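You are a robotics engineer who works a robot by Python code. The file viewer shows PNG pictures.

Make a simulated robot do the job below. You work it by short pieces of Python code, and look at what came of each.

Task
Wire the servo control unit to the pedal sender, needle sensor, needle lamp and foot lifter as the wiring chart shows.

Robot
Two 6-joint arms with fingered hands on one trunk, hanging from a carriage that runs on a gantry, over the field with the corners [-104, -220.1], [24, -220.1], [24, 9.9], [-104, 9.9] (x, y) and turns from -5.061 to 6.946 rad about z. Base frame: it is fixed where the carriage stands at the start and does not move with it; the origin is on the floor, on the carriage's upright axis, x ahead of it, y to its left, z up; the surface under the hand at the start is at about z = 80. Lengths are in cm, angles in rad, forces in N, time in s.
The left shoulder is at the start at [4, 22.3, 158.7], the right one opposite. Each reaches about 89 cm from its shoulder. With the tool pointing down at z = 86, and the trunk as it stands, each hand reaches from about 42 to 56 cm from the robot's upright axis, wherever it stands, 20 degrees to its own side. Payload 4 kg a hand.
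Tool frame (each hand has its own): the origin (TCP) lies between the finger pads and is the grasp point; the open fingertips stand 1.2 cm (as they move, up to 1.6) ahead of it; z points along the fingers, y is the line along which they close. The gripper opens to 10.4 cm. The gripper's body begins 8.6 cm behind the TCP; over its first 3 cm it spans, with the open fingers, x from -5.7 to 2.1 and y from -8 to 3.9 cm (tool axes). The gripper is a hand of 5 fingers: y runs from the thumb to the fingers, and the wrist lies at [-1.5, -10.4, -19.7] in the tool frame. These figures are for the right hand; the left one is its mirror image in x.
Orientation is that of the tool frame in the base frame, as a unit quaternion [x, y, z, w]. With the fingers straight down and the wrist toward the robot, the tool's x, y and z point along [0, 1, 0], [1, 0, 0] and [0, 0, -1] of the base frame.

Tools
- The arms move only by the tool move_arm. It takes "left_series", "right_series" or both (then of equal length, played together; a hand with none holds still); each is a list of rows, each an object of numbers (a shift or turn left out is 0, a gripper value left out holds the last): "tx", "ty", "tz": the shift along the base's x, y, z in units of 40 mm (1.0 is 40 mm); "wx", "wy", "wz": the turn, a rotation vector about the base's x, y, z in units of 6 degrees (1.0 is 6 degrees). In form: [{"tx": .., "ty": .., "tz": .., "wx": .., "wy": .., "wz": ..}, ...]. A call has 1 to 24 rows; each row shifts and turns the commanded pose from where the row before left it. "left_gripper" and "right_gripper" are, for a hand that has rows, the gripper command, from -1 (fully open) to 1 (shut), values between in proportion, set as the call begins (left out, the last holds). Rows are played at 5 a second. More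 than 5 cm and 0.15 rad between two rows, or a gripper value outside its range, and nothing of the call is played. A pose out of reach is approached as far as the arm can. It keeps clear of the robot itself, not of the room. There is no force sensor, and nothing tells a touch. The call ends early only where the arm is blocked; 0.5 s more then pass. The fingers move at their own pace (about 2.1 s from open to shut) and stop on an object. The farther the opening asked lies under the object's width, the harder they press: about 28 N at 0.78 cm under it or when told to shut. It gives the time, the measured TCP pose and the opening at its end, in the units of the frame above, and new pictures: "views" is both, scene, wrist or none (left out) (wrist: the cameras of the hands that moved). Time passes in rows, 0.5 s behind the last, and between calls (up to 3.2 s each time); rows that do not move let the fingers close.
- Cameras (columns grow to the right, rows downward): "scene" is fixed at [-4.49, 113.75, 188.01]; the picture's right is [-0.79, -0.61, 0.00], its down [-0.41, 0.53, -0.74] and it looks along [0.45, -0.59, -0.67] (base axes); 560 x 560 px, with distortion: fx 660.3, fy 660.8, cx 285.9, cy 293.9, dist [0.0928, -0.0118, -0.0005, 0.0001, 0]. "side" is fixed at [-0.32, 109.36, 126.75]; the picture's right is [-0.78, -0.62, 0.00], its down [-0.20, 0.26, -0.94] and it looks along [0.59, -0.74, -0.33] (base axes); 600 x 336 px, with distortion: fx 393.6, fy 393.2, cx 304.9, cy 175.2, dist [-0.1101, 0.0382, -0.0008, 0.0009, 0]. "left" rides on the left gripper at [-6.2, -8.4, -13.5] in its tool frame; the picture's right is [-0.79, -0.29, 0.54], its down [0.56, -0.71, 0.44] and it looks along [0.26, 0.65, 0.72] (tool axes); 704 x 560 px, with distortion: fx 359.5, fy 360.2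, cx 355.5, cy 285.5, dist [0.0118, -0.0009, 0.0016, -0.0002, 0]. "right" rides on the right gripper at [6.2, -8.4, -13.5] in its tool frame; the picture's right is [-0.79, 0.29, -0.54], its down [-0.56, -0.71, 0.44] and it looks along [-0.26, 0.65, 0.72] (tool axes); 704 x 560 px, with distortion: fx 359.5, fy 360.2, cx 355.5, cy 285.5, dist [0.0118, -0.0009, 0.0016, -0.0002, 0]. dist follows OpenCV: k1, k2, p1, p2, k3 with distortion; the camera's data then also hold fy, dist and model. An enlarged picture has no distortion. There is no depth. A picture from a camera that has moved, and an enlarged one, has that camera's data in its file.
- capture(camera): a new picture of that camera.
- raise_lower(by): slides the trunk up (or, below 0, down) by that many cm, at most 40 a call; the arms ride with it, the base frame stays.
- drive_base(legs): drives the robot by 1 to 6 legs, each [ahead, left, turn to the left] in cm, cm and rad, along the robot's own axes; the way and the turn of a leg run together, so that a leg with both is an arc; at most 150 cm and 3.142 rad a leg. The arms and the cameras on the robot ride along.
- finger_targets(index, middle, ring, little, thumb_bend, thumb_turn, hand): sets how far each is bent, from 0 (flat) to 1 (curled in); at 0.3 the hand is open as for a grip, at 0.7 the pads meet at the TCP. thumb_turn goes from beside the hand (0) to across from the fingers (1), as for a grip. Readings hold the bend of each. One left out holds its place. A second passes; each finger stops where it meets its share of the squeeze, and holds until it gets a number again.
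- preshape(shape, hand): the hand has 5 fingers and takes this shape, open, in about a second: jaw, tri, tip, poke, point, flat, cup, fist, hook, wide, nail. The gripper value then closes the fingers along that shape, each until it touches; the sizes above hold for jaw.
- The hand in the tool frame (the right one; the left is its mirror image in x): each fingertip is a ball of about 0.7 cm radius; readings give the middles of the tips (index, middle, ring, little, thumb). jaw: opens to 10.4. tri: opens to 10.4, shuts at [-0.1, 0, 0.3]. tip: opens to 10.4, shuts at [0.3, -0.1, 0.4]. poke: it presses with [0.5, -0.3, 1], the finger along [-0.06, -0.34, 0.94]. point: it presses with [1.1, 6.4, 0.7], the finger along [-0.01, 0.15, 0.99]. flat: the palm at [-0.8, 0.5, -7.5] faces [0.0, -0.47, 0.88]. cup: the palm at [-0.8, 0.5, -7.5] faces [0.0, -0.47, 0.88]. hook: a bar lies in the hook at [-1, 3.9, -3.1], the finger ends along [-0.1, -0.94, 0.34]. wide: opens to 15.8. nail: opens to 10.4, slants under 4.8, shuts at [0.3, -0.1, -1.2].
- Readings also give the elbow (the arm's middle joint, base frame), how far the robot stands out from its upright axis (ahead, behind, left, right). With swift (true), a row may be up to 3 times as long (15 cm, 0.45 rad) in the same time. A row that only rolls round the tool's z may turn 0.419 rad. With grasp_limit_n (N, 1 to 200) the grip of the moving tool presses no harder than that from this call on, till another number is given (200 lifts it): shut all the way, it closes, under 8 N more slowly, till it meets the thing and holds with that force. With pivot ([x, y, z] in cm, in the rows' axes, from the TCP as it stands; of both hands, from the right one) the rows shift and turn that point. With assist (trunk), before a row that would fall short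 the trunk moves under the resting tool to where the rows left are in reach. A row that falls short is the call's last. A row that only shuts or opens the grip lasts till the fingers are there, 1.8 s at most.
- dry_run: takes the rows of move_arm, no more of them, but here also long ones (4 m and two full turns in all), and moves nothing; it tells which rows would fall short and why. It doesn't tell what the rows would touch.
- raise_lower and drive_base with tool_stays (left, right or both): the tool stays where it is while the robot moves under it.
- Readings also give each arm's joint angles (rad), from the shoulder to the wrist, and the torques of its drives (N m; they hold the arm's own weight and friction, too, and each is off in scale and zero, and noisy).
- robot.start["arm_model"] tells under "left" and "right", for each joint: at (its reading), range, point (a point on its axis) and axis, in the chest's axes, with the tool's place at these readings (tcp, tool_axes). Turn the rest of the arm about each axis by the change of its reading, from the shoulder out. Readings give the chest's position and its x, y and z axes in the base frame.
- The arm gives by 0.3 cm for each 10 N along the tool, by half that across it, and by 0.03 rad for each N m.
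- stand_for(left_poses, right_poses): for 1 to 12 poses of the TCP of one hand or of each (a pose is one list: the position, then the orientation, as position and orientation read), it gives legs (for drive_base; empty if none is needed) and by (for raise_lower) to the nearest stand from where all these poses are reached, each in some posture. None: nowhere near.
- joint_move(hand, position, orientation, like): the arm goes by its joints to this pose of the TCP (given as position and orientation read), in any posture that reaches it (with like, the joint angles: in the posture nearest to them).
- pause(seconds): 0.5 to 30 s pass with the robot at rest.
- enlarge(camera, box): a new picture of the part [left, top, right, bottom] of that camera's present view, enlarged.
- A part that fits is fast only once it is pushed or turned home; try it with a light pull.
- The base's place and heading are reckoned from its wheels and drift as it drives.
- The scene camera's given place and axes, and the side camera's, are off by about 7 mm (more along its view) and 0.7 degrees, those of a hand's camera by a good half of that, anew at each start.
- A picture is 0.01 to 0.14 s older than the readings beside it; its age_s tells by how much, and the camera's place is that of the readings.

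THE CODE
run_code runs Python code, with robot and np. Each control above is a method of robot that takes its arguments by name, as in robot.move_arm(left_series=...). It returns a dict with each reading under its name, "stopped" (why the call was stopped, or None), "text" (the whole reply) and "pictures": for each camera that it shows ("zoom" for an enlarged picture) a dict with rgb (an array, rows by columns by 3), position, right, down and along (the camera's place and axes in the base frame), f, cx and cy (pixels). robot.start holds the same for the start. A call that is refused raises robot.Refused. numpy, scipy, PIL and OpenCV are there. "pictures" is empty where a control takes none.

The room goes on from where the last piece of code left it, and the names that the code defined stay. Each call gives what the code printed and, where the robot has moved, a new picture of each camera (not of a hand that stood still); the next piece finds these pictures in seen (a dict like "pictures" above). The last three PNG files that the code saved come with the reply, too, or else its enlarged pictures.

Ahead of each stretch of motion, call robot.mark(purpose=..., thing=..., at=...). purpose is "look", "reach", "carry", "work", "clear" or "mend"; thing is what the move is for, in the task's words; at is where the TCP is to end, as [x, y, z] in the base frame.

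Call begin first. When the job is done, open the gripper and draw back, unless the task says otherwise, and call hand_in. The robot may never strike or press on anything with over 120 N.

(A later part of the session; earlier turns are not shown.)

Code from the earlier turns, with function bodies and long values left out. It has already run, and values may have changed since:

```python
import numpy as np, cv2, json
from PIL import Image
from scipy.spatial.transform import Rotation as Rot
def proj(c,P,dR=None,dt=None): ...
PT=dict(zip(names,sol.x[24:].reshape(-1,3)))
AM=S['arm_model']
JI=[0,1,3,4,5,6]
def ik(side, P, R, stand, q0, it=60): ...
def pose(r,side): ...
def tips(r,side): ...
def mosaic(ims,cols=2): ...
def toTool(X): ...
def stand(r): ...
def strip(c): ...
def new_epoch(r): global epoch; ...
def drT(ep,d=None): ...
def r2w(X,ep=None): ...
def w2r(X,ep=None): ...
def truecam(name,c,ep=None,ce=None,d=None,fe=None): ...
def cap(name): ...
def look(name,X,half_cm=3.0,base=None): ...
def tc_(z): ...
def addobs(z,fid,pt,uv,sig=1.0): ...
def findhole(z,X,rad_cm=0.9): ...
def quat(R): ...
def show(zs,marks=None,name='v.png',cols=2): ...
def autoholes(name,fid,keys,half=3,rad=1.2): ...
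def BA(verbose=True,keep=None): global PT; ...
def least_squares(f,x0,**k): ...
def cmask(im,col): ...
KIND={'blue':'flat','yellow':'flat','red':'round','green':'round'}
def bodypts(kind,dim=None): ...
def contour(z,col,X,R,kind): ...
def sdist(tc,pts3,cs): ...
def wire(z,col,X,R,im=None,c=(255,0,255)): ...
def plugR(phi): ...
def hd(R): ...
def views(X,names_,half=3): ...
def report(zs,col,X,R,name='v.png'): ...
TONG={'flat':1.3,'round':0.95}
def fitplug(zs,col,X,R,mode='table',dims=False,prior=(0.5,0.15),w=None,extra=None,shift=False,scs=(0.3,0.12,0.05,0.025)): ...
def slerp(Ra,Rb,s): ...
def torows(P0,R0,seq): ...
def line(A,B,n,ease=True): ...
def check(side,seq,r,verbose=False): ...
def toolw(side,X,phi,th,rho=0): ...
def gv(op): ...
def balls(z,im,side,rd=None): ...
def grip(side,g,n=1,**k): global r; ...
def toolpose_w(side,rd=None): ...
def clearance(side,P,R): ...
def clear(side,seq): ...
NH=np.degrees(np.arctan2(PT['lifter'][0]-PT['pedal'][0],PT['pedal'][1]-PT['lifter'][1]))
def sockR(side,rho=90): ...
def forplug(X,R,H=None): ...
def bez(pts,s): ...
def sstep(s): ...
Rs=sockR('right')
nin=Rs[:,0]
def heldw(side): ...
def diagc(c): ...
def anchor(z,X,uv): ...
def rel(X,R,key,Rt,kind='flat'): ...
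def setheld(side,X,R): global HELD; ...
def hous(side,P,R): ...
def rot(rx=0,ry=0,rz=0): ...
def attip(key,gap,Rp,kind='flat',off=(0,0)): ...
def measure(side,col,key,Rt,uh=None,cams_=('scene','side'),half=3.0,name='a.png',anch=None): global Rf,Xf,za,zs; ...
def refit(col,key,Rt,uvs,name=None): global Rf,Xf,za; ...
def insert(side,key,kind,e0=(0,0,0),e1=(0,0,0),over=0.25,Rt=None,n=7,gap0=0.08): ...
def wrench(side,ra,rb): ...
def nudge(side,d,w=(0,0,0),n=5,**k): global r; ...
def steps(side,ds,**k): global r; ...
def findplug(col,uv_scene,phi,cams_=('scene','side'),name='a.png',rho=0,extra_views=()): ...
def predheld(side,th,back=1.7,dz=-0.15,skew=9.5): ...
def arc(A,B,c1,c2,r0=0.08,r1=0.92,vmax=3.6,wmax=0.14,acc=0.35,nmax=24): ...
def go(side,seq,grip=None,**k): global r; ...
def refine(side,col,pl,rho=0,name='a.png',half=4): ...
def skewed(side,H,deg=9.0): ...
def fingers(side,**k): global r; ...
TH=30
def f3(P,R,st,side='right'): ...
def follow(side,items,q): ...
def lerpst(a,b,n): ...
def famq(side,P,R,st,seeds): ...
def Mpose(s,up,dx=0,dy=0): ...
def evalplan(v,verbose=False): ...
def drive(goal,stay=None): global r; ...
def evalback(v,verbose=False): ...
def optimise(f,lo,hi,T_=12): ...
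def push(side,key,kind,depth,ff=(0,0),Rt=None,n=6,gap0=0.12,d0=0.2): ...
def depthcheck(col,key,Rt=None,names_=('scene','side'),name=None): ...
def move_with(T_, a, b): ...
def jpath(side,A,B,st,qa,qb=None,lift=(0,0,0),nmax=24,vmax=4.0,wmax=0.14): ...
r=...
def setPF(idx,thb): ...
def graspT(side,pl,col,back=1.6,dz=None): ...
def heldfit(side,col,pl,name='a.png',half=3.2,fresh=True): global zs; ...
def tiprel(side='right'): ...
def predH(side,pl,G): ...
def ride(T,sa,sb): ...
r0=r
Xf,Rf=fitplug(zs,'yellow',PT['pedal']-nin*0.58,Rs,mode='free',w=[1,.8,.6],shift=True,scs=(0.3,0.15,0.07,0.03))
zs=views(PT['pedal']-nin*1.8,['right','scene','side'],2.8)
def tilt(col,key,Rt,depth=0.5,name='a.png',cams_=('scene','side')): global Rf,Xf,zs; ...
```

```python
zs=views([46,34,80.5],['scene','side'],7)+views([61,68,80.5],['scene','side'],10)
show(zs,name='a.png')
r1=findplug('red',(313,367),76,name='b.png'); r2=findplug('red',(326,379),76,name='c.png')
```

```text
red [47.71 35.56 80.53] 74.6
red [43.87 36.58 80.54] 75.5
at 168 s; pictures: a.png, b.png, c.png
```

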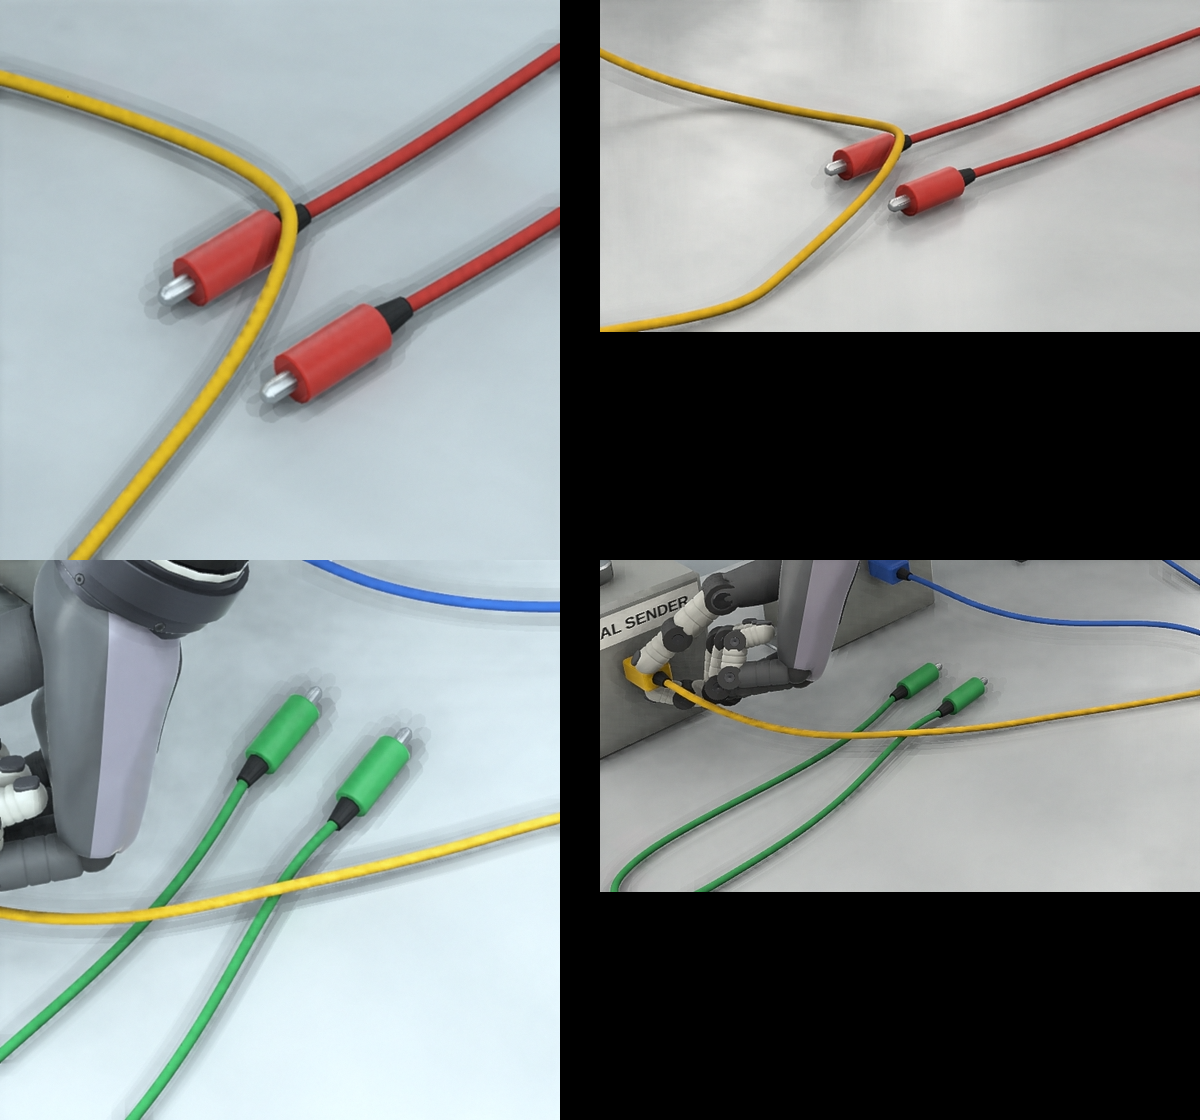

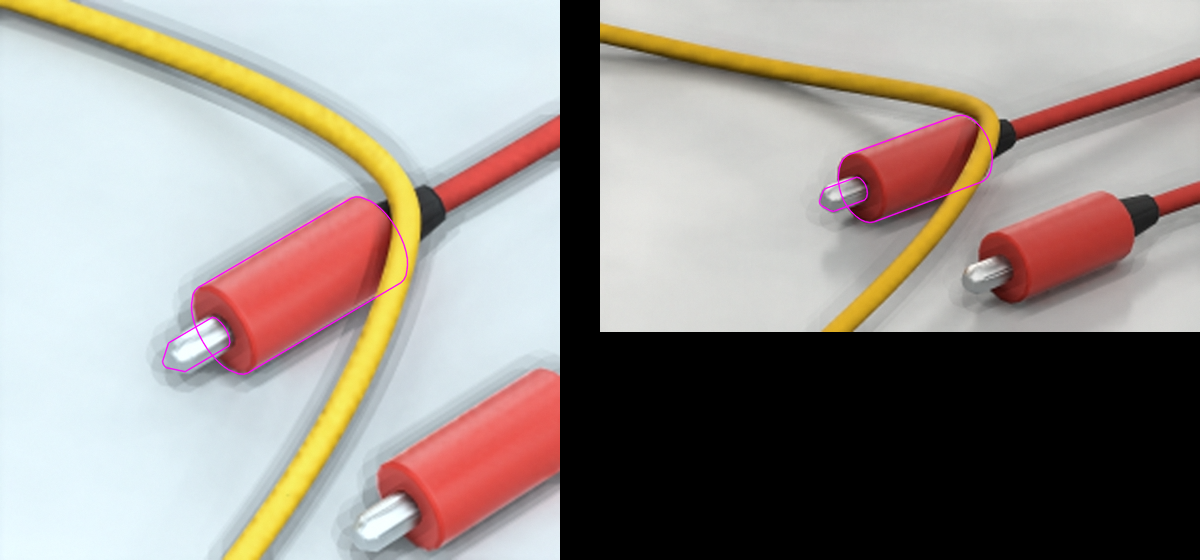

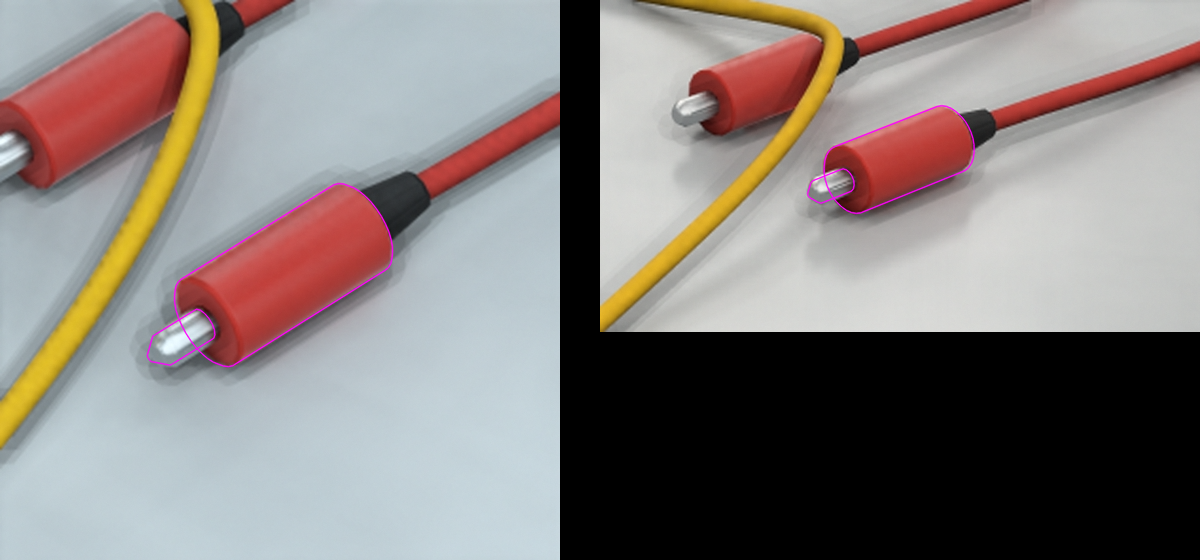

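```python
import time
g1=findplug('green',(155,419),-80,name='a.png'); g2=findplug('green',(171,428),-80,name='b.png')
print(AM['right']['range'],AM['left']['range'])
t=time.time(); 
for i in range(20): ik('right',*pose(r,'right'),stand(r),np.array([0,.4,0,1.5,-2.4,.7,-1.]),22)
print((time.time()-t)/20)
```

```text
green [64.55 63.26 80.55] -79.3
green [60.6  62.59 80.57] -79.8
[[-1.15192, 2.96706], [-0.40143, 2.56563], [0.0, 0.0], [0.03491, 2.51327], [-2.86234, 2.86234], [-2.00713, 2.00713], [-3.00197, 3.00197]] [[-1.15192, 2.96706], [-0.40143, 2.56563], [0.0, 0.0], [0.03491, 2.51327], [-2.86234, 2.86234], [-2.00713, 2.00713], [-3.00197, 3.00197]]
0.005178773403167724
at 168 s; pictures: a.png, b.png
```

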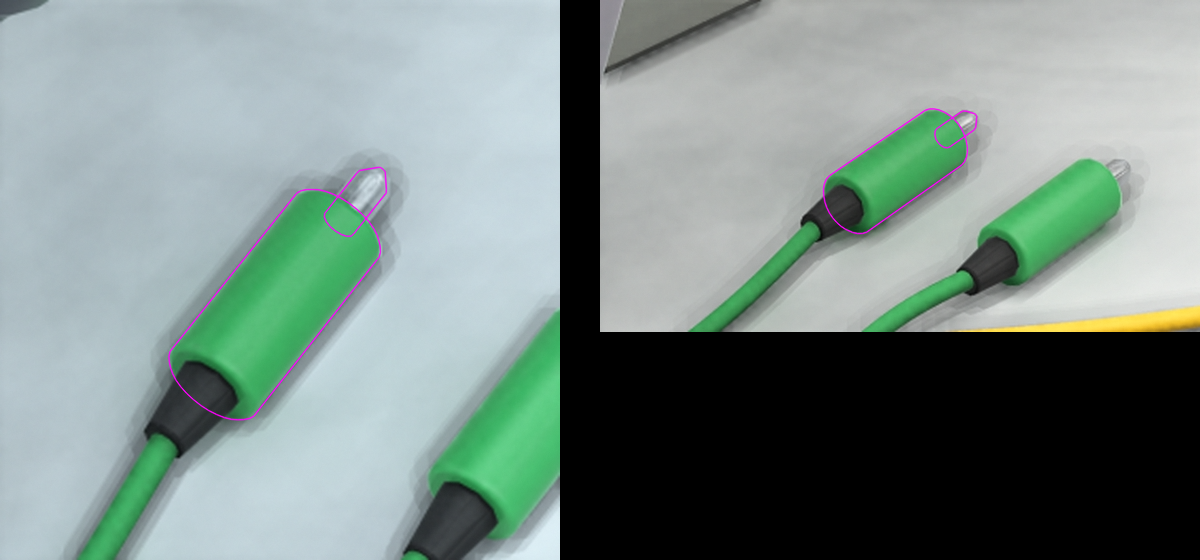

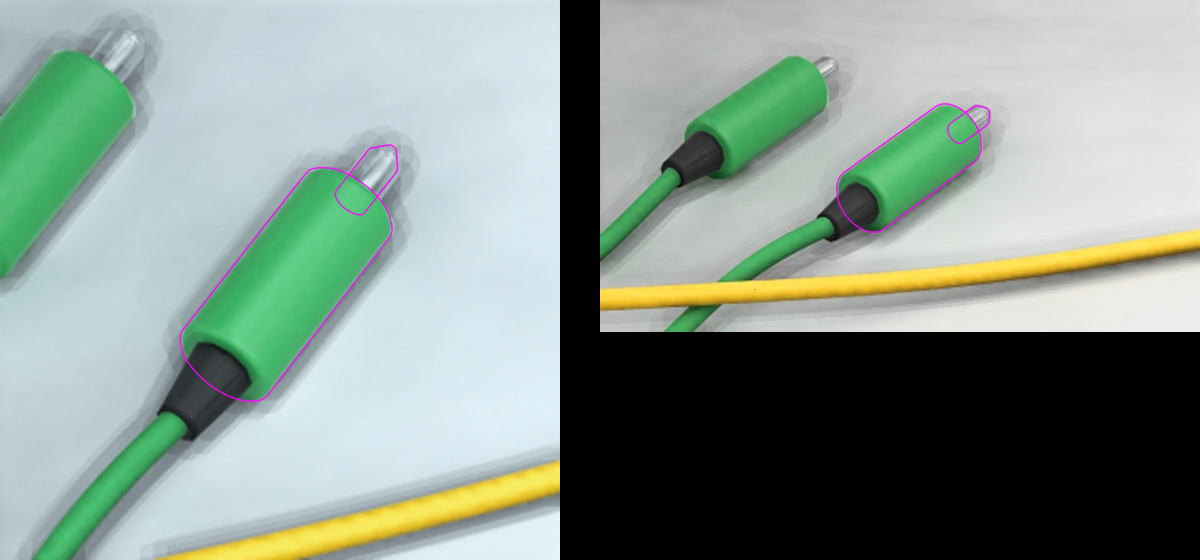

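```python
for s in ('right',):
    print(np.array(AM[s]['axis']).round(3)); print(np.array(AM[s]['point']).round(2)); print(AM[s]['at'],AM[s]['tcp'],np.array(AM[s]['tool_axes']).round(3))
def rodb(a,t):
    K=np.array([[0,-a[2],a[1]],[a[2],0,-a[0]],[-a[1],a[0],0]]); return np.eye(3)+np.sin(t)[:,None,None]*K+(1-np.cos(t))[:,None,None]*(K@K)
def fkb(side,Q):
    m=AM[side]; n=len(Q); R=np.tile(np.eye(3),(n,1,1)); t=np.zeros((n,3)); O=[];Ax=[]
    for j in range(7):
        a=np.array(m['axis'][j],float); p=np.array(m['point'][j],float); O.append(R@p+t)
        if j==2: Ax.append(np.zeros((n,3))); continue
        a/=np.linalg.norm(a); Ax.append(R@a); Rj=rodb(a,Q[:,j]-m['at'][j]); t=t+np.einsum('nij,nj->ni',R,p-Rj@p); R=R@Rj
    return R@np.array(m['tcp'])+t,R@np.array(m['tool_axes']).T,np.stack(O,1),np.stack(Ax,1)
def ikb(side,T,S,q0,it=30):
    S=np.array(S,float); n=len(S); Rb=rodb(np.array([0,0,1.]),S[:,2]); Pc=np.einsum('nji,nj->ni',Rb,T[0]-S[:,[0,1,3]]); Rc=Rb.transpose(0,2,1)@T[1]
    Q=np.tile(np.array(q0,float),(n,1)) if np.ndim(q0)==1 else np.array(q0,float).copy(); rg=np.array(AM[side]['range'])
    for i in range(it):
        p,R,o,a=fkb(side,Q); e=np.c_[Pc-p,20*Rot.from_matrix(Rc@R.transpose(0,2,1)).as_rotvec()]
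        J=np.concatenate([np.cross(a,p[:,None]-o),20*a],2)[:,JI].transpose(0,2,1)
        dq=np.einsum('nji,nj->ni',J,np.linalg.solve(J@J.transpose(0,2,1)+np.eye(6),e[...,None])[...,0]); dq*=np.minimum(1,0.5/np.maximum(np.abs(dq).max(1),1e-9))[:,None]
        Q[:,JI]+=dq; Q=np.clip(Q,rg[:,0],rg[:,1])
    return Q,np.linalg.norm(e,axis=1),o
t=time.time(); S=np.tile(stand(r),(3000,1)); Q,e,o=ikb('right',pose(r,'right'),S,[0,.4,0,1.5,-2.4,.7,-1.]); print(time.time()-t,Q[0],e[0])
```

```text
[[ 0.   -1.    0.  ]
 [-0.67  0.   -0.74]
 [ 0.    0.    0.  ]
 [ 0.27 -0.93 -0.24]
 [ 0.77  0.36 -0.53]
 [-0.61  0.64 -0.46]
 [ 0.6  -0.   -0.8 ]]
[[  4.   -15.24   0.  ]
 [  4.   -22.3    0.  ]
 [ 11.18 -18.59  -6.42]
 [ 29.94  -9.93 -19.17]
 [ 35.8   -6.27 -26.86]
 [ 48.11   5.22 -40.88]
 [ 51.42   5.22 -45.27]]
[0.84055, -0.36757, 0.0, 0.11921, 2.27731, 0.48223, -2.26299] [58.56, 6.71, -60.61] [[ 0.  1.  0.]
 [ 1. -0.  0.]
 [ 0.  0. -1.]]
1.096118450164795 [ 0.47  1.07  0.    0.94 -2.24  0.94  0.3 ] 2.2238615609454156e-14
at 168 s; pictures: none, as the robot has not moved
```

```python
setPF((0.72,1.6,0.4),(0.0,-0.8,0.25))
import itertools
GRID=np.array(list(itertools.product([-24,-16,-8,0,8,15,22],[-50,-35,-22,-11,-1,9],np.arange(-1.2,2.3,0.25),[112,122,134,146])),float); print(len(GRID))
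def scb(side,Q,e,o,S):
    rg=np.array(AM[side]['range']); m=np.minimum(Q-rg[:,0],rg[:,1]-Q)[:,JI].min(1)
    s=np.minimum.reduce([m,np.abs(Q[:,5])-0.15,Q[:,3]-0.35,(o[:,3,2]+S[:,3]-93)/10]); s[e>0.1]=-1; return s
def fam(side,T,S):
    sg=1 if side=='right' else -1; out=[]
    for sw in (0.8,-0.8):
        bs=np.full(len(S),-1.); bq=np.zeros((len(S),7))
        for q4,q6 in ((-2,0),(0,0),(2,0)):
            Q,e,o=ikb(side,T,S,[0.1,0.6,0,1.4,q4,sw,q6],22); s=scb(side,Q,e,o,S); s[np.sign(Q[:,5])!=np.sign(sw)]=-1
            k=s>bs; bs[k]=s[k]; bq[k]=Q[k]
        out.append((bs,bq))
    return out
def insT(side,key,rho,back=1.7,th=None):
    return toolw(side,PT[key]-nin*back,NH,th or TH,rho)
RES={}
t=time.time()
for side,nm,T in [('left','g2',graspT('left',g2,'green',1.7,0.1)),('right','g2',graspT('right',g2,'green',1.7,0.1)),('left','r2',graspT('left',r2,'red',1.7,0.1)),('right','r2',graspT('right',r2,'red',1.7,0.1))]:
    RES[side,nm]=fam(side,T,GRID)
    for b,(s,q) in enumerate(RES[side,nm]):
        i=s.argmax(); print(side,nm,b,(s>0.25).sum(),s[i].round(2),GRID[i],q[i].round(2))
print(time.time()-t)
```

```text
2352
left g2 0 2 0.3 [  8.     9.    -0.45 134.  ] [-0.65  0.98  0.    0.86 -0.16  0.45  2.14]
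left g2 1 40 0.8 [ 22.    9.    0.3 134. ] [ 0.2   0.54  0.    1.27  1.03 -0.95  0.03]
right g2 0 0 -0.07 [ 22.     9.     2.05 122.  ] [ 0.56  0.98  0.    0.28 -1.95  1.9   1.36]
right g2 1 0 0.08 [ 22.     9.     2.05 122.  ] [ 0.4   0.97  0.    0.85  1.48 -1.93 -1.26]
left r2 0 69 0.6 [ 22.  -35.   -0.2 134. ] [-0.54  1.15  0.    1.09 -2.26  1.39  0.11]
left r2 1 53 0.52 [  0.   -11.    -0.95 146.  ] [-0.57  0.72  0.    1.    0.97 -1.36 -2.48]
right r2 0 61 0.41 [-16.  -11.    1.8 122. ] [-0.52  1.46  0.    1.62 -2.45  1.3  -0.26]
right r2 1 97 0.78 [-24.    9.    1.3 134. ] [-0.09  0.47  0.    1.43 -0.25 -1.12  2.22]
10.083879709243774
at 168 s; pictures: none, as the robot has not moved
```

```python
RH=(-30,0,30,60,90)
for side,keys in (('left',('D','lamp','C','lifter')),('right',('C','lifter'))):
    for k in keys:
        for rho in RH: RES[side,k,rho]=fam(side,insT(side,k,rho),GRID)
def both(side,pick,key):
    o=[]
    for rho in RH:
        for b in (0,1):
            s1,q1=RES[side,pick][b]; s2,q2=RES[side,key,rho][b]; s=np.minimum(s1,s2); i=s.argmax()
            if s[i]>0.1: print(side,pick,key,'rho',rho,'br',b,'n',(s>0.25).sum(),s[i].round(2),GRID[i],q1[i].round(1),q2[i].round(1))
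for a in [('left','g2','D'),('left','g2','lamp'),('right','r2','C'),('right','r2','lifter'),('left','r2','C'),('left','r2','lifter')]: both(*a); print()
```

```text
left g2 D rho -30 br 0 n 1 0.25 [  8.     9.    -0.45 134.  ] [-0.7  1.   0.   0.9 -0.2  0.4  2.1] [ 0.4  0.1  0.   1.2  2.   1.8 -0.9]
left g2 D rho -30 br 1 n 0 0.24 [ 22.   -1.   -0.2 134. ] [-0.4  1.1  0.   0.8  2.5 -0.7 -0.7] [ 0.  -0.2  0.   1.3 -1.4 -1.5  2.5]
left g2 D rho 0 br 0 n 0 0.17 [ 22.   -1.   -0.2 134. ] [-0.4  0.9  0.   0.5 -0.5  0.8  2.1] [-0.   0.2  0.   1.9  2.7  1.8 -1. ]
left g2 D rho 0 br 1 n 3 0.4 [ -8.     9.    -0.45 122.  ] [-0.1  1.2  0.   0.9  1.8 -0.6  0.2] [ 0.8  0.2  0.   0.7 -0.6 -1.6  2.4]
left g2 D rho 30 br 0 n 0 0.24 [ -8.    9.   -0.7 122. ] [-0.9  1.2  0.   0.6  0.2  0.6  2.3] [ 0.3  1.   0.   1.2 -2.4  1.5 -0.7]
left g2 D rho 30 br 1 n 9 0.39 [  0.     9.    -0.45 134.  ] [-0.2  1.1  0.   0.7  2.1 -0.5 -0.2] [ 0.4  0.3  0.   1.3  0.  -1.5  2.5]
left g2 D rho 60 br 0 n 1 0.3 [  8.     9.    -0.45 134.  ] [-0.7  1.   0.   0.9 -0.2  0.4  2.1] [-0.   0.8  0.   1.3 -2.   1.1 -0.8]
left g2 D rho 60 br 1 n 15 0.48 [ -8.     9.    -0.45 122.  ] [-0.1  1.2  0.   0.9  1.8 -0.6  0.2] [ 0.6  0.6  0.   1.2  0.8 -1.5  2.4]
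left g2 D rho 90 br 0 n 1 0.3 [  8.     9.    -0.45 134.  ] [-0.7  1.   0.   0.9 -0.2  0.4  2.1] [-0.   0.7  0.   1.  -1.3  1.  -1.4]
left g2 D rho 90 br 1 n 18 0.56 [  8.   -1.   -0.2 122. ] [-0.2  1.3  0.   1.   2.  -0.7 -0.1] [ 0.3  0.8  0.   1.4  1.6 -1.4  2.3]

left g2 lamp rho -30 br 0 n 0 0.11 [ 22.    -1.    -0.45 134.  ] [-0.7  0.9  0.   0.5  0.   0.9  1.9] [ 0.1 -0.3  0.   1.6  1.6  1.8 -0.9]
left g2 lamp rho 0 br 0 n 0 0.24 [  8.     9.    -0.45 134.  ] [-0.7  1.   0.   0.9 -0.2  0.4  2.1] [ 0.5 -0.1  0.   1.2  2.3  1.8 -0.7]
left g2 lamp rho 0 br 1 n 0 0.11 [  0.   -1.   -0.2 112. ] [ 0.4  1.2  0.   0.8  1.5 -1.1  0.1] [ 0.9 -0.3  0.   0.9 -0.9 -1.8  2.3]
left g2 lamp rho 30 br 1 n 2 0.38 [ -8.     9.    -0.45 122.  ] [-0.1  1.2  0.   0.9  1.8 -0.6  0.2] [ 1.   0.   0.   0.7 -0.2 -1.5  2.6]
left g2 lamp rho 60 br 0 n 1 0.3 [  8.     9.    -0.45 134.  ] [-0.7  1.   0.   0.9 -0.2  0.4  2.1] [ 0.2  0.4  0.   1.4 -2.5  1.3 -0.6]
left g2 lamp rho 60 br 1 n 5 0.44 [ -8.     9.    -0.45 122.  ] [-0.1  1.2  0.   0.9  1.8 -0.6  0.2] [ 0.8  0.2  0.   1.1  0.4 -1.5  2.6]
left g2 lamp rho 90 br 0 n 1 0.3 [  8.     9.    -0.45 134.  ] [-0.7  1.   0.   0.9 -0.2  0.4  2.1] [ 0.1  0.4  0.   1.1 -1.8  1.  -1. ]
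left g2 lamp rho 90 br 1 n 8 0.48 [ -8.     9.    -0.45 122.  ] [-0.1  1.2  0.   0.9  1.8 -0.6  0.2] [ 0.7  0.4  0.   1.1  1.1 -1.3  2.5]

right r2 C rho 0 br 0 n 4 0.37 [ 15.    9.    1.8 146. ] [-0.5  0.   0.   1.8  2.5  1.4 -0.4] [-0.3  0.8  0.   1.1 -2.5  1.6  0.4]
right r2 C rho 0 br 1 n 1 0.34 [  8.    9.    1.8 134. ] [-0.7 -0.   0.   2.  -0.8 -1.4  2.7] [-0.8  1.3  0.   1.7  1.2 -1.6 -2.3]
right r2 C rho 30 br 0 n 12 0.41 [ 15.    9.    1.8 146. ] [-0.5  0.   0.   1.8  2.5  1.4 -0.4] [-0.7  1.   0.   1.4 -2.3  1.   0.8]
right r2 C rho 30 br 1 n 8 0.48 [  0.     9.     1.55 134.  ] [-0.5  0.1  0.   1.9 -0.7 -1.4  2.5] [-0.6  1.3  0.   1.6  1.  -1.1 -2.4]
right r2 C rho 60 br 0 n 24 0.41 [  8.   -11.     1.55 146.  ] [ 0.2  0.1  0.   1.2  2.4  1.3 -0.7] [ 0.1  0.7  0.   0.8 -2.4  0.7  0.1]
right r2 C rho 60 br 1 n 17 0.46 [  0.    -1.     1.55 134.  ] [-0.2  0.1  0.   1.7 -0.7 -1.4  2.4] [-0.6  1.1  0.   1.6  0.8 -0.7 -2.3]
right r2 C rho 90 br 0 n 5 0.34 [  0.     9.     1.05 134.  ] [-0.2 -0.1  0.   1.9  2.5  1.3 -1.3] [ 0.   0.7  0.   1.  -1.5  0.6 -0.8]
right r2 C rho 90 br 1 n 8 0.44 [  8.  -35.    1.8 122. ] [ 0.7  0.2  0.   0.9 -0.6 -1.6  2.4] [ 0.1  0.9  0.   1.3  0.5 -0.6 -2.3]

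right r2 lifter rho -30 br 0 n 3 0.27 [ 22.    -1.     2.05 146.  ] [-0.3  0.1  0.   1.6  2.6  1.6 -0.3] [-0.9  0.5  0.   1.1 -2.4  1.6  0.5]
right r2 lifter rho -30 br 1 n 0 0.2 [  0.  -11.    1.8 134. ] [-0.1  0.3  0.   1.6 -0.4 -1.6  2.6] [-0.8  1.   0.   1.3  0.9 -1.8 -2.7]
right r2 lifter rho 0 br 0 n 14 0.39 [  8.   -11.     1.55 146.  ] [ 0.2  0.1  0.   1.2  2.4  1.3 -0.7] [-0.6  0.9  0.   1.2 -2.5  1.4  0.3]
right r2 lifter rho 0 br 1 n 3 0.29 [  8.    -1.     1.55 146.  ] [-0.1 -0.1  0.   1.2 -0.9 -1.2  2.7] [-0.9  0.7  0.   1.5  0.5 -1.4 -2.6]
right r2 lifter rho 30 br 0 n 13 0.4 [  0.   -1.    1.3 146. ] [ 0.1  0.1  0.   1.3  2.5  1.2 -0.9] [-0.7  1.1  0.   1.1 -2.   0.7 -0.1]
right r2 lifter rho 30 br 1 n 0 0.23 [  0.   -1.    1.3 146. ] [ 0.1 -0.1  0.   1.  -1.  -1.   2.6] [-0.8  0.9  0.   1.4  0.7 -0.8 -2.8]
right r2 lifter rho 60 br 0 n 8 0.35 [  0.     9.     1.05 146.  ] [-0.1 -0.1  0.   1.4  2.4  1.  -1.1] [-0.5  0.9  0.   0.7 -0.9  0.6 -1.5]
right r2 lifter rho 60 br 1 n 6 0.44 [-16.  -11.    1.3 134. ] [ 0.5  0.1  0.   0.9 -0.6 -1.1  2.2] [-0.5  1.2  0.   1.   1.9 -0.6  2.6]
right r2 lifter rho 90 br 0 n 6 0.32 [  0.     9.     1.05 134.  ] [-0.2 -0.1  0.   1.9  2.5  1.3 -1.3] [-0.8  1.   0.   0.9  0.   0.9 -2. ]
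right r2 lifter rho 90 br 1 n 1 0.26 [-16.   -11.     1.05 122.  ] [ 0.6 -0.1  0.   0.9 -0.8 -1.2  2. ] [-0.1  1.2  0.   1.   2.2 -0.8  2.2]

left r2 C rho -30 br 0 n 14 0.38 [ 15.   -22.    -0.45 146.  ] [-0.4  0.8  0.   0.9 -2.5  1.4  0.2] [ 0.1  0.6  0.   0.8  2.5  1.2 -0.4]
left r2 C rho -30 br 1 n 3 0.32 [  8.   -22.    -0.45 134.  ] [-0.6  1.   0.   1.5  0.9 -1.7 -2.5] [ 0.1  0.6  0.   0.9 -0.7 -1.3  2.6]
left r2 C rho 0 br 0 n 10 0.4 [  0.  -22.   -0.7 134. ] [-0.7  1.2  0.   0.9 -1.9  1.4  0.2] [-0.3  1.2  0.   0.8 -2.5  0.9 -0.8]
left r2 C rho 0 br 1 n 10 0.37 [ -8.   -22.    -0.45 112.  ] [-0.7  1.8  0.   1.5  1.6 -1.6 -2.5] [ 0.8  0.8  0.   0.8 -0.1 -1.4  2. ]
left r2 C rho 30 br 0 n 29 0.49 [  0.  -11.   -0.7 134. ] [-0.6  1.1  0.   1.2 -2.   1.5  0.6] [-0.5  1.3  0.   0.8 -1.6  0.8 -1. ]
left r2 C rho 30 br 1 n 16 0.44 [ 22.   -22.    -0.45 146.  ] [-0.6  0.6  0.   1.3  0.5 -1.4 -2.6] [-0.6  0.9  0.   1.3  0.8 -0.6  2.5]
left r2 C rho 60 br 0 n 14 0.41 [ 15.   -1.   -0.7 146. ] [-0.6  0.6  0.   1.3 -2.4  1.5  0.8] [-0.7  0.9  0.   1.  -0.9  0.6 -1.7]
left r2 C rho 60 br 1 n 11 0.46 [ 15.  -11.   -0.7 146. ] [-0.7  0.6  0.   1.4  0.6 -1.5 -2.3] [-0.6  1.   0.   0.9  2.2 -0.7  1.6]
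left r2 C rho 90 br 0 n 7 0.4 [ -8.    9.   -0.7 112. ] [-0.7  1.9  0.   1.6 -1.2  1.5  0.9] [-0.2  1.3  0.   0.8 -0.7  1.2 -1.3]
left r2 C rho 90 br 1 n 1 0.25 [ 22.   -1.   -0.7 146. ] [-0.7  0.3  0.   1.7  0.4 -1.7 -2.2] [-0.5  0.8  0.   0.7  2.6 -1.1  1.2]

left r2 lifter rho -30 br 0 n 3 0.3 [ 15.  -35.   -0.2 134. ] [-0.2  1.   0.   0.9 -2.5  1.5 -0. ] [ 0.2 -0.1  0.   1.4  1.8  1.6 -1. ]
left r2 lifter rho -30 br 1 n 1 0.28 [ 15.   -35.    -0.45 134.  ] [-0.9  1.1  0.   1.3  1.1 -1.3 -2.6] [ 0.1  0.   0.   1.2 -1.1 -1.7  2.5]
left r2 lifter rho 0 br 0 n 12 0.41 [ 22.   -22.    -0.45 146.  ] [-0.6  0.8  0.   1.  -2.4  1.3  0.4] [-0.   0.   0.   1.5  2.4  1.6 -0.6]
left r2 lifter rho 0 br 1 n 5 0.33 [  0.  -22.   -0.7 134. ] [-0.8  1.1  0.   1.3  1.2 -1.4 -2.5] [ 0.3  0.3  0.   1.2 -0.4 -1.7  2.6]
left r2 lifter rho 30 br 0 n 6 0.36 [ 15.   -35.    -0.45 134.  ] [-0.8  1.2  0.   0.9 -1.9  1.2  0.1] [-0.2  0.9  0.   1.7 -2.5  1.4 -0.4]
left r2 lifter rho 30 br 1 n 7 0.38 [ 22.   -22.    -0.45 146.  ] [-0.6  0.6  0.   1.3  0.5 -1.4 -2.6] [-0.2 -0.   0.   1.6 -0.3 -1.3  2.6]
left r2 lifter rho 60 br 0 n 46 0.6 [ 22.  -35.   -0.2 134. ] [-0.5  1.1  0.   1.1 -2.3  1.4  0.1] [-0.2  0.8  0.   1.6 -2.   1.1 -0.8]
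left r2 lifter rho 60 br 1 n 12 0.41 [  0.  -11.   -0.7 146. ] [-0.2  0.6  0.   0.9  0.6 -1.6 -2.6] [ 0.2  0.4  0.   1.1  0.6 -1.   2.6]
left r2 lifter rho 90 br 0 n 37 0.6 [ 22.  -35.   -0.2 134. ] [-0.5  1.1  0.   1.1 -2.3  1.4  0.1] [-0.2  0.7  0.   1.2 -1.4  1.1 -1.4]
left r2 lifter rho 90 br 1 n 30 0.47 [  0.    -1.    -0.95 146.  ] [-0.5  0.7  0.   1.2  0.9 -1.5 -2.3] [ 0.1  0.6  0.   0.9  1.8 -0.6  2.1]
at 168 s; pictures: none, as the robot has not moved
```

```python
for side in ('left','right'):
    for k in ('C','D','lamp','lifter'):
        print(side,k,[(rho,float(round(clearance(side,*insT(side,k,rho))[2],1)),float(hous(side,*insT(side,k,rho))[0])) for rho in (-15,0,15,30,45,60,75,90)])
GRID=np.array(list(itertools.product([-24,-18,-12,-6,0,6,12,18,22],[-42,-34,-26,-18,-11,-4,3,9],np.arange(-1.1,2.45,0.15),[112,120,128,136,144])),float); print(len(GRID))
def famS(side,T,S):
    # stands from which the wrist is within reach only
    W=T[0]+T[1]@np.array([-1.5 if side=='right' else 1.5,-10.4,-19.7]); sh=S[:,[0,1,3]]+np.einsum('nij,j->ni',rodb(np.array([0,0,1.]),S[:,2]),[4,-22.3 if side=='right' else 22.3,0])
    d=np.linalg.norm(W-sh,axis=1); k=np.where((d<68)&(d>22))[0]; o=fam(side,T,S[k]); out=[]
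    for s,q in o:
        a=np.full(len(S),-1.); b=np.zeros((len(S),7)); a[k]=s; b[k]=q; out.append((a,b))
    return out
t=time.time(); RES={}
for side,nm,pl,col in [('left','g1',g1,'green'),('left','g2',g2,'green'),('left','r1',r1,'red'),('left','r2',r2,'red'),('right','r1',r1,'red'),('right','r2',r2,'red')]:
    RES[side,nm]=famS(side,graspT(side,pl,col,1.7,0.1),GRID)
print(time.time()-t)
```

```text
left C [(-15, 0.1, 3.83), (0, 0.1, 6.54), (15, 0.1, 8.23), (30, 0.1, 8.77), (45, 0.1, 7.8), (60, 0.1, 5.5), (75, 0.1, 2.52), (90, 0.1, 1.16)]
left D [(-15, 0.1, 6.66), (0, 0.1, 6.54), (15, 0.1, 8.22), (30, 0.1, 8.77), (45, 0.1, 7.8), (60, 0.1, 5.5), (75, 0.1, 2.49), (90, 0.1, 0.31)]
left lamp [(-15, 0.2, 1.35), (0, 0.2, 4.38), (15, -0.4, 9.24), (30, -2.7, 11.46), (45, 0.2, 7.81), (60, 0.2, 5.51), (75, 0.2, 2.43), (90, 0.2, 0.29)]
left lifter [(-15, 0.2, 7.52), (0, 0.2, 3.5), (15, 0.2, 3.13), (30, 0.2, 3.67), (45, 0.2, 3.04), (60, 0.2, 5.36), (75, 0.2, 6.44), (90, 0.2, 2.46)]
right C [(-15, 0.1, 3.83), (0, 0.1, 6.54), (15, 0.1, 8.23), (30, 0.1, 8.77), (45, 0.1, 7.8), (60, 0.1, 5.5), (75, 0.1, 3.58), (90, 0.1, 2.44)]
right D [(-15, 0.1, 3.82), (0, 0.1, 6.54), (15, 0.1, 8.22), (30, 0.1, 8.77), (45, 0.1, 7.8), (60, 0.1, 6.36), (75, 0.1, 6.43), (90, 0.1, 2.41)]
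right lamp [(-15, 0.2, 3.83), (0, 0.2, 6.54), (15, -0.9, 9.51), (30, -2.4, 12.21), (45, 0.2, 7.29), (60, 0.2, 3.07), (75, 0.2, 1.25), (90, 0.2, 1.23)]
right lifter [(-15, 0.2, 7.32), (0, 0.2, 3.35), (15, 0.2, 3.13), (30, 0.2, 3.67), (45, 0.2, 3.04), (60, 0.2, 5.55), (75, 0.2, 7.78), (90, 0.2, 10.41)]
8640
16.46772837638855
at 168 s; pictures: none, as the robot has not moved
```

```python
RH=(0,20,40,60,80)
t=time.time()
for k in ('D','lamp'):
    for rho in RH: RES['left',k,rho]=famS('left',insT('left',k,rho),GRID)
print(time.time()-t)
```

```text
26.285846710205078
at 168 s; pictures: none, as the robot has not moved
```

```python
t=time.time()
for k in ('C','lifter'):
    for rho in RH: RES['right',k,rho]=famS('right',insT('right',k,rho),GRID)
print(time.time()-t)
```

```text
43.37822222709656
at 168 s; pictures: none, as the robot has not moved
```

```python
def pair(side,pick,key,rho,b):
    s1,q1=RES[side,pick][b]; s2,q2=RES[side,key,rho][b]; s=np.minimum(s1,s2); s=np.where((np.abs(q1[:,4]-q2[:,4])<2.3)&(np.abs(q1[:,6]-q2[:,6])<2.9),s,-1); return s,q1,q2
for side,picks,keys in (('left',('g1','g2'),('D','lamp')),('right',('r1','r2'),('C','lifter'))):
  for b in (0,1):
    for p in picks:
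      for k in keys:
        for rho in RH:
            s,q1,q2=pair(side,p,k,rho,b); i=s.argmax()
            if s[i]>0.2: print(side,b,p,k,rho,(s>0.25).sum(),s[i].round(2),GRID[i].round(2),np.delete(q1[i],2).round(1),np.delete(q2[i],2).round(1))
```

```text
left 0 g1 D 40 2 0.26 [ 12.    3.   -0.5 128. ] [-0.9  1.1  0.8  0.2  0.6  2.1] [-0.3  1.2  1.7 -2.1  1.1 -0.3]
left 0 g1 D 60 5 0.35 [ 12.    9.   -0.5 136. ] [-0.6  0.9  0.7 -0.2  0.5  2.1] [-0.2  0.9  1.4 -2.   0.9 -0.7]
left 0 g1 D 80 0 0.24 [ 18.    9.   -0.5 136. ] [-0.9  1.   1.   0.4  0.4  1.7] [-0.5  0.9  1.4 -1.3  0.7 -1.2]
left 0 g1 lamp 60 1 0.25 [ 22.     3.    -0.35 136.  ] [-0.5  0.9  0.6 -0.3  0.7  2. ] [-0.1  0.4  1.8 -2.5  1.3 -0.6]
left 0 g1 lamp 80 5 0.35 [ 12.    9.   -0.5 136. ] [-0.6  0.9  0.7 -0.2  0.5  2.1] [-0.   0.5  1.4 -2.   0.9 -0.8]
left 0 g2 D 40 2 0.31 [  6.    3.   -0.5 128. ] [-0.7  1.1  0.7 -0.   0.7  2.2] [-0.   1.   1.5 -2.2  1.3 -0.5]
left 0 g2 D 60 7 0.38 [ 22.     3.    -0.35 136.  ] [-0.8  0.9  0.8  0.   0.6  1.9] [-0.4  0.9  1.6 -1.9  0.8 -0.7]
left 0 g2 lamp 0 0 0.21 [ 12.    9.   -0.5 136. ] [-0.8  0.9  1.   0.2  0.4  1.8] [ 0.4 -0.1  1.4  2.3  1.8 -0.7]
left 0 g2 lamp 60 2 0.31 [  6.    3.   -0.5 128. ] [-0.7  1.1  0.7 -0.   0.7  2.2] [ 0.2  0.7  1.5 -2.3  1.3 -0.5]
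left 0 g2 lamp 80 6 0.38 [ 22.     3.    -0.35 136.  ] [-0.8  0.9  0.8  0.   0.6  1.9] [-0.2  0.5  1.6 -2.   1.  -0.8]
left 1 g1 D 0 3 0.35 [ -6.     9.    -0.35 120.  ] [ 0.4  1.   0.7  1.3 -0.9  0.1] [ 0.9  0.   0.8 -0.7 -1.6  2.3]
left 1 g1 D 20 11 0.38 [  0.     9.    -0.35 128.  ] [ 0.1  1.   0.8  1.6 -0.7  0.1] [ 0.6  0.1  1.2 -0.3 -1.6  2.4]
left 1 g1 D 40 19 0.44 [ 18.    3.   -0.2 136. ] [-0.1  1.   0.8  2.  -0.6 -0.4] [ 0.   0.2  1.8  0.1 -1.6  2.4]
left 1 g1 D 60 39 0.49 [ 22.     3.    -0.05 136.  ] [-0.   0.9  0.9  1.7 -0.7 -0.2] [ 0.   0.2  1.8  0.5 -1.5  2.3]
left 1 g1 D 80 59 0.54 [  6.    9.   -0.2 128. ] [ 0.   1.   1.1  1.4 -0.7  0.3] [ 0.4  0.4  1.4  1.  -1.4  2.4]
left 1 g1 lamp 20 0 0.24 [ -6.     9.    -0.35 112.  ] [ 0.2  1.2  1.   1.4 -0.9  0.4] [ 1.1 -0.2  0.7 -0.5 -1.7  2.5]
left 1 g1 lamp 40 6 0.36 [  0.    9.   -0.5 128. ] [-0.3  1.2  0.8  2.2 -0.5 -0.1] [ 0.5  0.1  1.3 -0.  -1.6  2.6]
left 1 g1 lamp 60 12 0.44 [  0.     9.    -0.35 128.  ] [ 0.1  1.   0.8  1.6 -0.7  0.1] [ 0.6  0.   1.3  0.3 -1.5  2.5]
left 1 g1 lamp 80 17 0.47 [  0.     9.    -0.35 128.  ] [ 0.1  1.   0.8  1.6 -0.7  0.1] [ 0.5  0.2  1.3  0.7 -1.3  2.5]
left 1 g2 D 0 5 0.41 [ -6.     9.    -0.35 120.  ] [-0.   1.2  1.1  1.6 -0.7  0.3] [ 0.9  0.   0.8 -0.7 -1.6  2.3]
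left 1 g2 D 20 19 0.39 [ 12.    3.   -0.2 136. ] [-0.   1.   0.7  1.9 -0.7 -0.4] [ 0.2  0.   1.4 -0.4 -1.5  2.3]
left 1 g2 D 40 29 0.45 [  6.    9.   -0.2 136. ] [ 0.   0.9  0.9  1.5 -0.6 -0. ] [ 0.4  0.1  1.3  0.  -1.5  2.3]
left 1 g2 D 60 54 0.5 [ 18.     3.    -0.05 136.  ] [-0.1  0.9  1.   1.7 -0.7 -0.2] [ 0.1  0.2  1.6  0.5 -1.5  2.3]
left 1 g2 D 80 80 0.59 [  0.    9.   -0.2 128. ] [ 0.2  0.9  1.   1.3 -0.8  0.2] [ 0.6  0.4  1.1  1.  -1.4  2.3]
left 1 g2 lamp 20 0 0.23 [ -6.     3.    -0.35 112.  ] [ 0.1  1.3  0.9  1.7 -0.9  0.2] [ 1.  -0.1  0.9 -0.5 -1.8  2.4]
left 1 g2 lamp 40 8 0.36 [ -6.    9.   -0.5 128. ] [-0.1  1.2  0.7  2.  -0.6 -0.1] [ 0.7  0.1  1.  -0.  -1.5  2.6]
left 1 g2 lamp 60 18 0.44 [ -6.     9.    -0.35 120.  ] [-0.   1.2  1.1  1.6 -0.7  0.3] [ 0.8  0.1  1.1  0.3 -1.6  2.5]
left 1 g2 lamp 80 24 0.47 [  6.    3.   -0.2 128. ] [-0.   1.1  0.9  1.7 -0.7 -0. ] [ 0.4  0.1  1.5  0.7 -1.5  2.5]
right 0 r1 C 0 0 0.2 [ 12.  -18.    2.2 128. ] [-0.5  1.1  1.8 -2.6  1.7  0.1] [-0.2  1.3  0.6 -2.1  1.7  0.1]
right 0 r1 C 20 3 0.31 [-12.     9.     1.45 120.  ] [-0.7  1.6  2.  -2.5  1.3 -0. ] [ 0.3  1.2  0.9 -2.5  1.7 -0.3]
right 0 r1 C 40 3 0.44 [-12.     3.     1.45 112.  ] [-0.3  1.6  2.  -2.4  1.5 -0.4] [ 0.3  1.3  0.9 -2.1  1.5 -0.2]
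right 0 r1 C 60 1 0.4 [-18.    9.    1.3 112. ] [-0.2  1.5  1.9 -2.5  1.4 -0.6] [ 0.4  1.3  0.7 -1.9  1.2 -0.5]
right 0 r1 C 80 1 0.4 [-18.    9.    1.3 112. ] [-0.2  1.5  1.9 -2.5  1.4 -0.6] [-0.2  1.4  0.8 -1.   0.8 -0.7]
right 0 r1 lifter 80 0 0.22 [  6.   -4.    1.3 144. ] [ 0.1 -0.   1.3  2.4  1.2 -0.9] [-0.9  0.7  1.2  0.3  0.4 -2.3]
right 0 r2 C 0 2 0.27 [  0.    -4.     2.05 128.  ] [-0.9  1.4  2.  -2.6  1.5  0.4] [-0.7  1.4  0.7 -1.6  1.5  0. ]
right 0 r2 C 20 2 0.34 [-12.    3.    1.6 120. ] [-0.6  1.6  2.  -2.5  1.4 -0. ] [ 0.3  1.3  0.7 -2.4  1.6 -0.3]
right 0 r2 C 40 2 0.32 [-12.   -4.    1.6 112. ] [-0.2  1.4  2.  -2.5  1.7 -0.4] [-0.6  1.7  0.8 -1.2  1.1 -0.2]
right 0 r2 C 60 3 0.39 [-18.     3.     1.45 112.  ] [-0.3  1.6  2.  -2.4  1.5 -0.4] [-0.7  1.7  0.7 -0.8  0.8 -0.5]
right 0 r2 C 80 1 0.29 [-18.    9.    1.3 112. ] [-0.1  1.3  2.  -2.6  1.6 -0.7] [-0.2  1.4  0.8 -1.   0.8 -0.7]
right 0 r2 lifter 80 1 0.3 [  0.   -11.     1.45 144.  ] [ 0.2  0.1  1.1  2.5  1.2 -0.8] [-0.9  0.8  1.   0.2  0.5 -2.1]
right 1 r1 C 20 2 0.29 [ 18.  -34.    2.2 112. ] [-0.9  2.2  1.9  1.4 -1.3 -2.6] [-0.7  1.8  1.   1.9 -1.5 -2.5]
right 1 r1 C 40 2 0.3 [ -6.  -11.    1.6 112. ] [-0.9  2.2  2.1  0.9 -1.2 -2.7] [-0.7  2.   1.3  1.9 -0.9 -2.7]
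right 1 r1 C 60 0 0.21 [-12.    9.    1.6 144. ] [-0.4  0.5  1.3 -0.4 -1.   2.8] [-0.1  0.9  0.6  1.5 -0.6  2.7]
right 1 r1 C 80 16 0.42 [-12.     9.     1.15 136.  ] [-0.   0.1  1.4 -0.5 -1.1  2.1] [ 0.4  0.7  0.8  1.2 -0.8  2.6]
right 1 r1 lifter 0 5 0.28 [-12.   9.   1. 136.] [ 0.1  0.   1.3 -0.7 -1.   2. ] [ 0.3  0.7  0.7  0.  -1.4  2.7]
right 1 r1 lifter 20 4 0.38 [-18.   3.   1. 128.] [ 0.4  0.   1.2 -0.6 -1.2  1.9] [ 0.5  0.9  0.8  0.3 -1.4  2.6]
right 1 r1 lifter 40 4 0.3 [-18. -11.   1. 120.] [ 0.8 -0.1  0.8 -0.7 -1.2  2. ] [ 0.6  0.9  1.   0.6 -1.5  2.7]
right 1 r1 lifter 60 5 0.38 [-18.   3.   1. 128.] [ 0.4  0.   1.2 -0.6 -1.2  1.9] [ 0.2  1.1  0.7  1.4 -1.1  2.3]
right 1 r1 lifter 80 0 0.21 [-18.    -4.     0.85 120.  ] [ 0.7 -0.2  1.  -0.7 -1.2  1.8] [ 0.6  1.   0.8  1.4 -1.2  2.4]
right 1 r2 C 20 2 0.31 [  6.   -26.     2.05 112.  ] [-0.8  2.   2.   1.2 -1.4 -2.6] [-0.7  1.8  1.   1.9 -1.4 -2.7]
right 1 r2 C 40 0 0.21 [ -6.  -11.    1.6 112. ] [-0.9  2.4  2.2  1.  -1.1 -2.6] [-0.7  2.   1.3  1.9 -0.9 -2.7]
right 1 r2 C 60 0 0.22 [-12.    -4.     1.45 112.  ] [-0.9  2.3  2.2  0.9 -1.2 -2.7] [-0.5  1.8  1.4  1.8 -0.7 -2.8]
right 1 r2 C 80 13 0.46 [-18.     9.     1.45 128.  ] [-0.5  0.7  1.9 -0.1 -1.4  2.5] [-0.2  1.2  0.8  2.1 -0.6  2.5]
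right 1 r2 lifter 0 2 0.28 [-12.   9.   1. 136.] [ 0.1 -0.1  1.4 -0.7 -1.   2. ] [ 0.3  0.7  0.7  0.  -1.4  2.7]
right 1 r2 lifter 20 2 0.32 [-18.   3.   1. 128.] [ 0.3 -0.   1.3 -0.6 -1.2  1.9] [ 0.5  0.9  0.8  0.3 -1.4  2.6]
right 1 r2 lifter 40 0 0.24 [-18. -11.   1. 120.] [ 0.7 -0.2  0.9 -0.8 -1.2  2. ] [ 0.6  0.9  1.   0.6 -1.5  2.7]
right 1 r2 lifter 60 2 0.32 [-18.   3.   1. 128.] [ 0.3 -0.   1.3 -0.6 -1.2  1.9] [ 0.2  1.1  0.7  1.4 -1.1  2.3]
at 168 s; pictures: none, as the robot has not moved
```

```python
zs=views([49,33,80.8],['scene','side'],6)
def ymask(z):
    im=z['rgb'].astype(int); return ((im[...,0]>140)&(im[...,1]>100)&(im[...,2]<im[...,1]-45)&(im[...,1]>im[...,0]*0.62)).astype(np.uint8)
dts=[cv2.distanceTransform(ymask(z),cv2.DIST_L2,5)-cv2.distanceTransform(1-ymask(z),cv2.DIST_L2,5) for z in zs]
from scipy.ndimage import map_coordinates
pts=[]
for x in (47.5,48,49,50,51,52,53,54):
    Y,Z=np.meshgrid(np.arange(29,35,0.03),np.arange(80,82.2,0.03)); X=np.c_[np.full(Y.size,x),Y.ravel(),Z.ravel()]
    sc=0
    for z,d in zip(zs,dts):
        u=proj(tc_(z),X); sc=sc+map_coordinates(d,[u[:,1],u[:,0]],order=1,cval=-50)/d.max()
    i=sc.argmax(); pts.append(X[i]); print(X[i].round(2),sc[i].round(2))
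show(zs,marks=pts,name='a.png')
```

```text
[47.5  32.09 81.11] 1.3
[48.   31.91 80.99] 1.27
[49.   31.67 80.72] 1.36
[50.   31.58 80.54] 1.33
[51.   31.52 80.33] 1.25
[52.   31.61 80.24] 1.23
[53.   31.79 80.21] 1.23
[54.   32.03 80.21] 1.3
at 168 s; pictures: a.png
```

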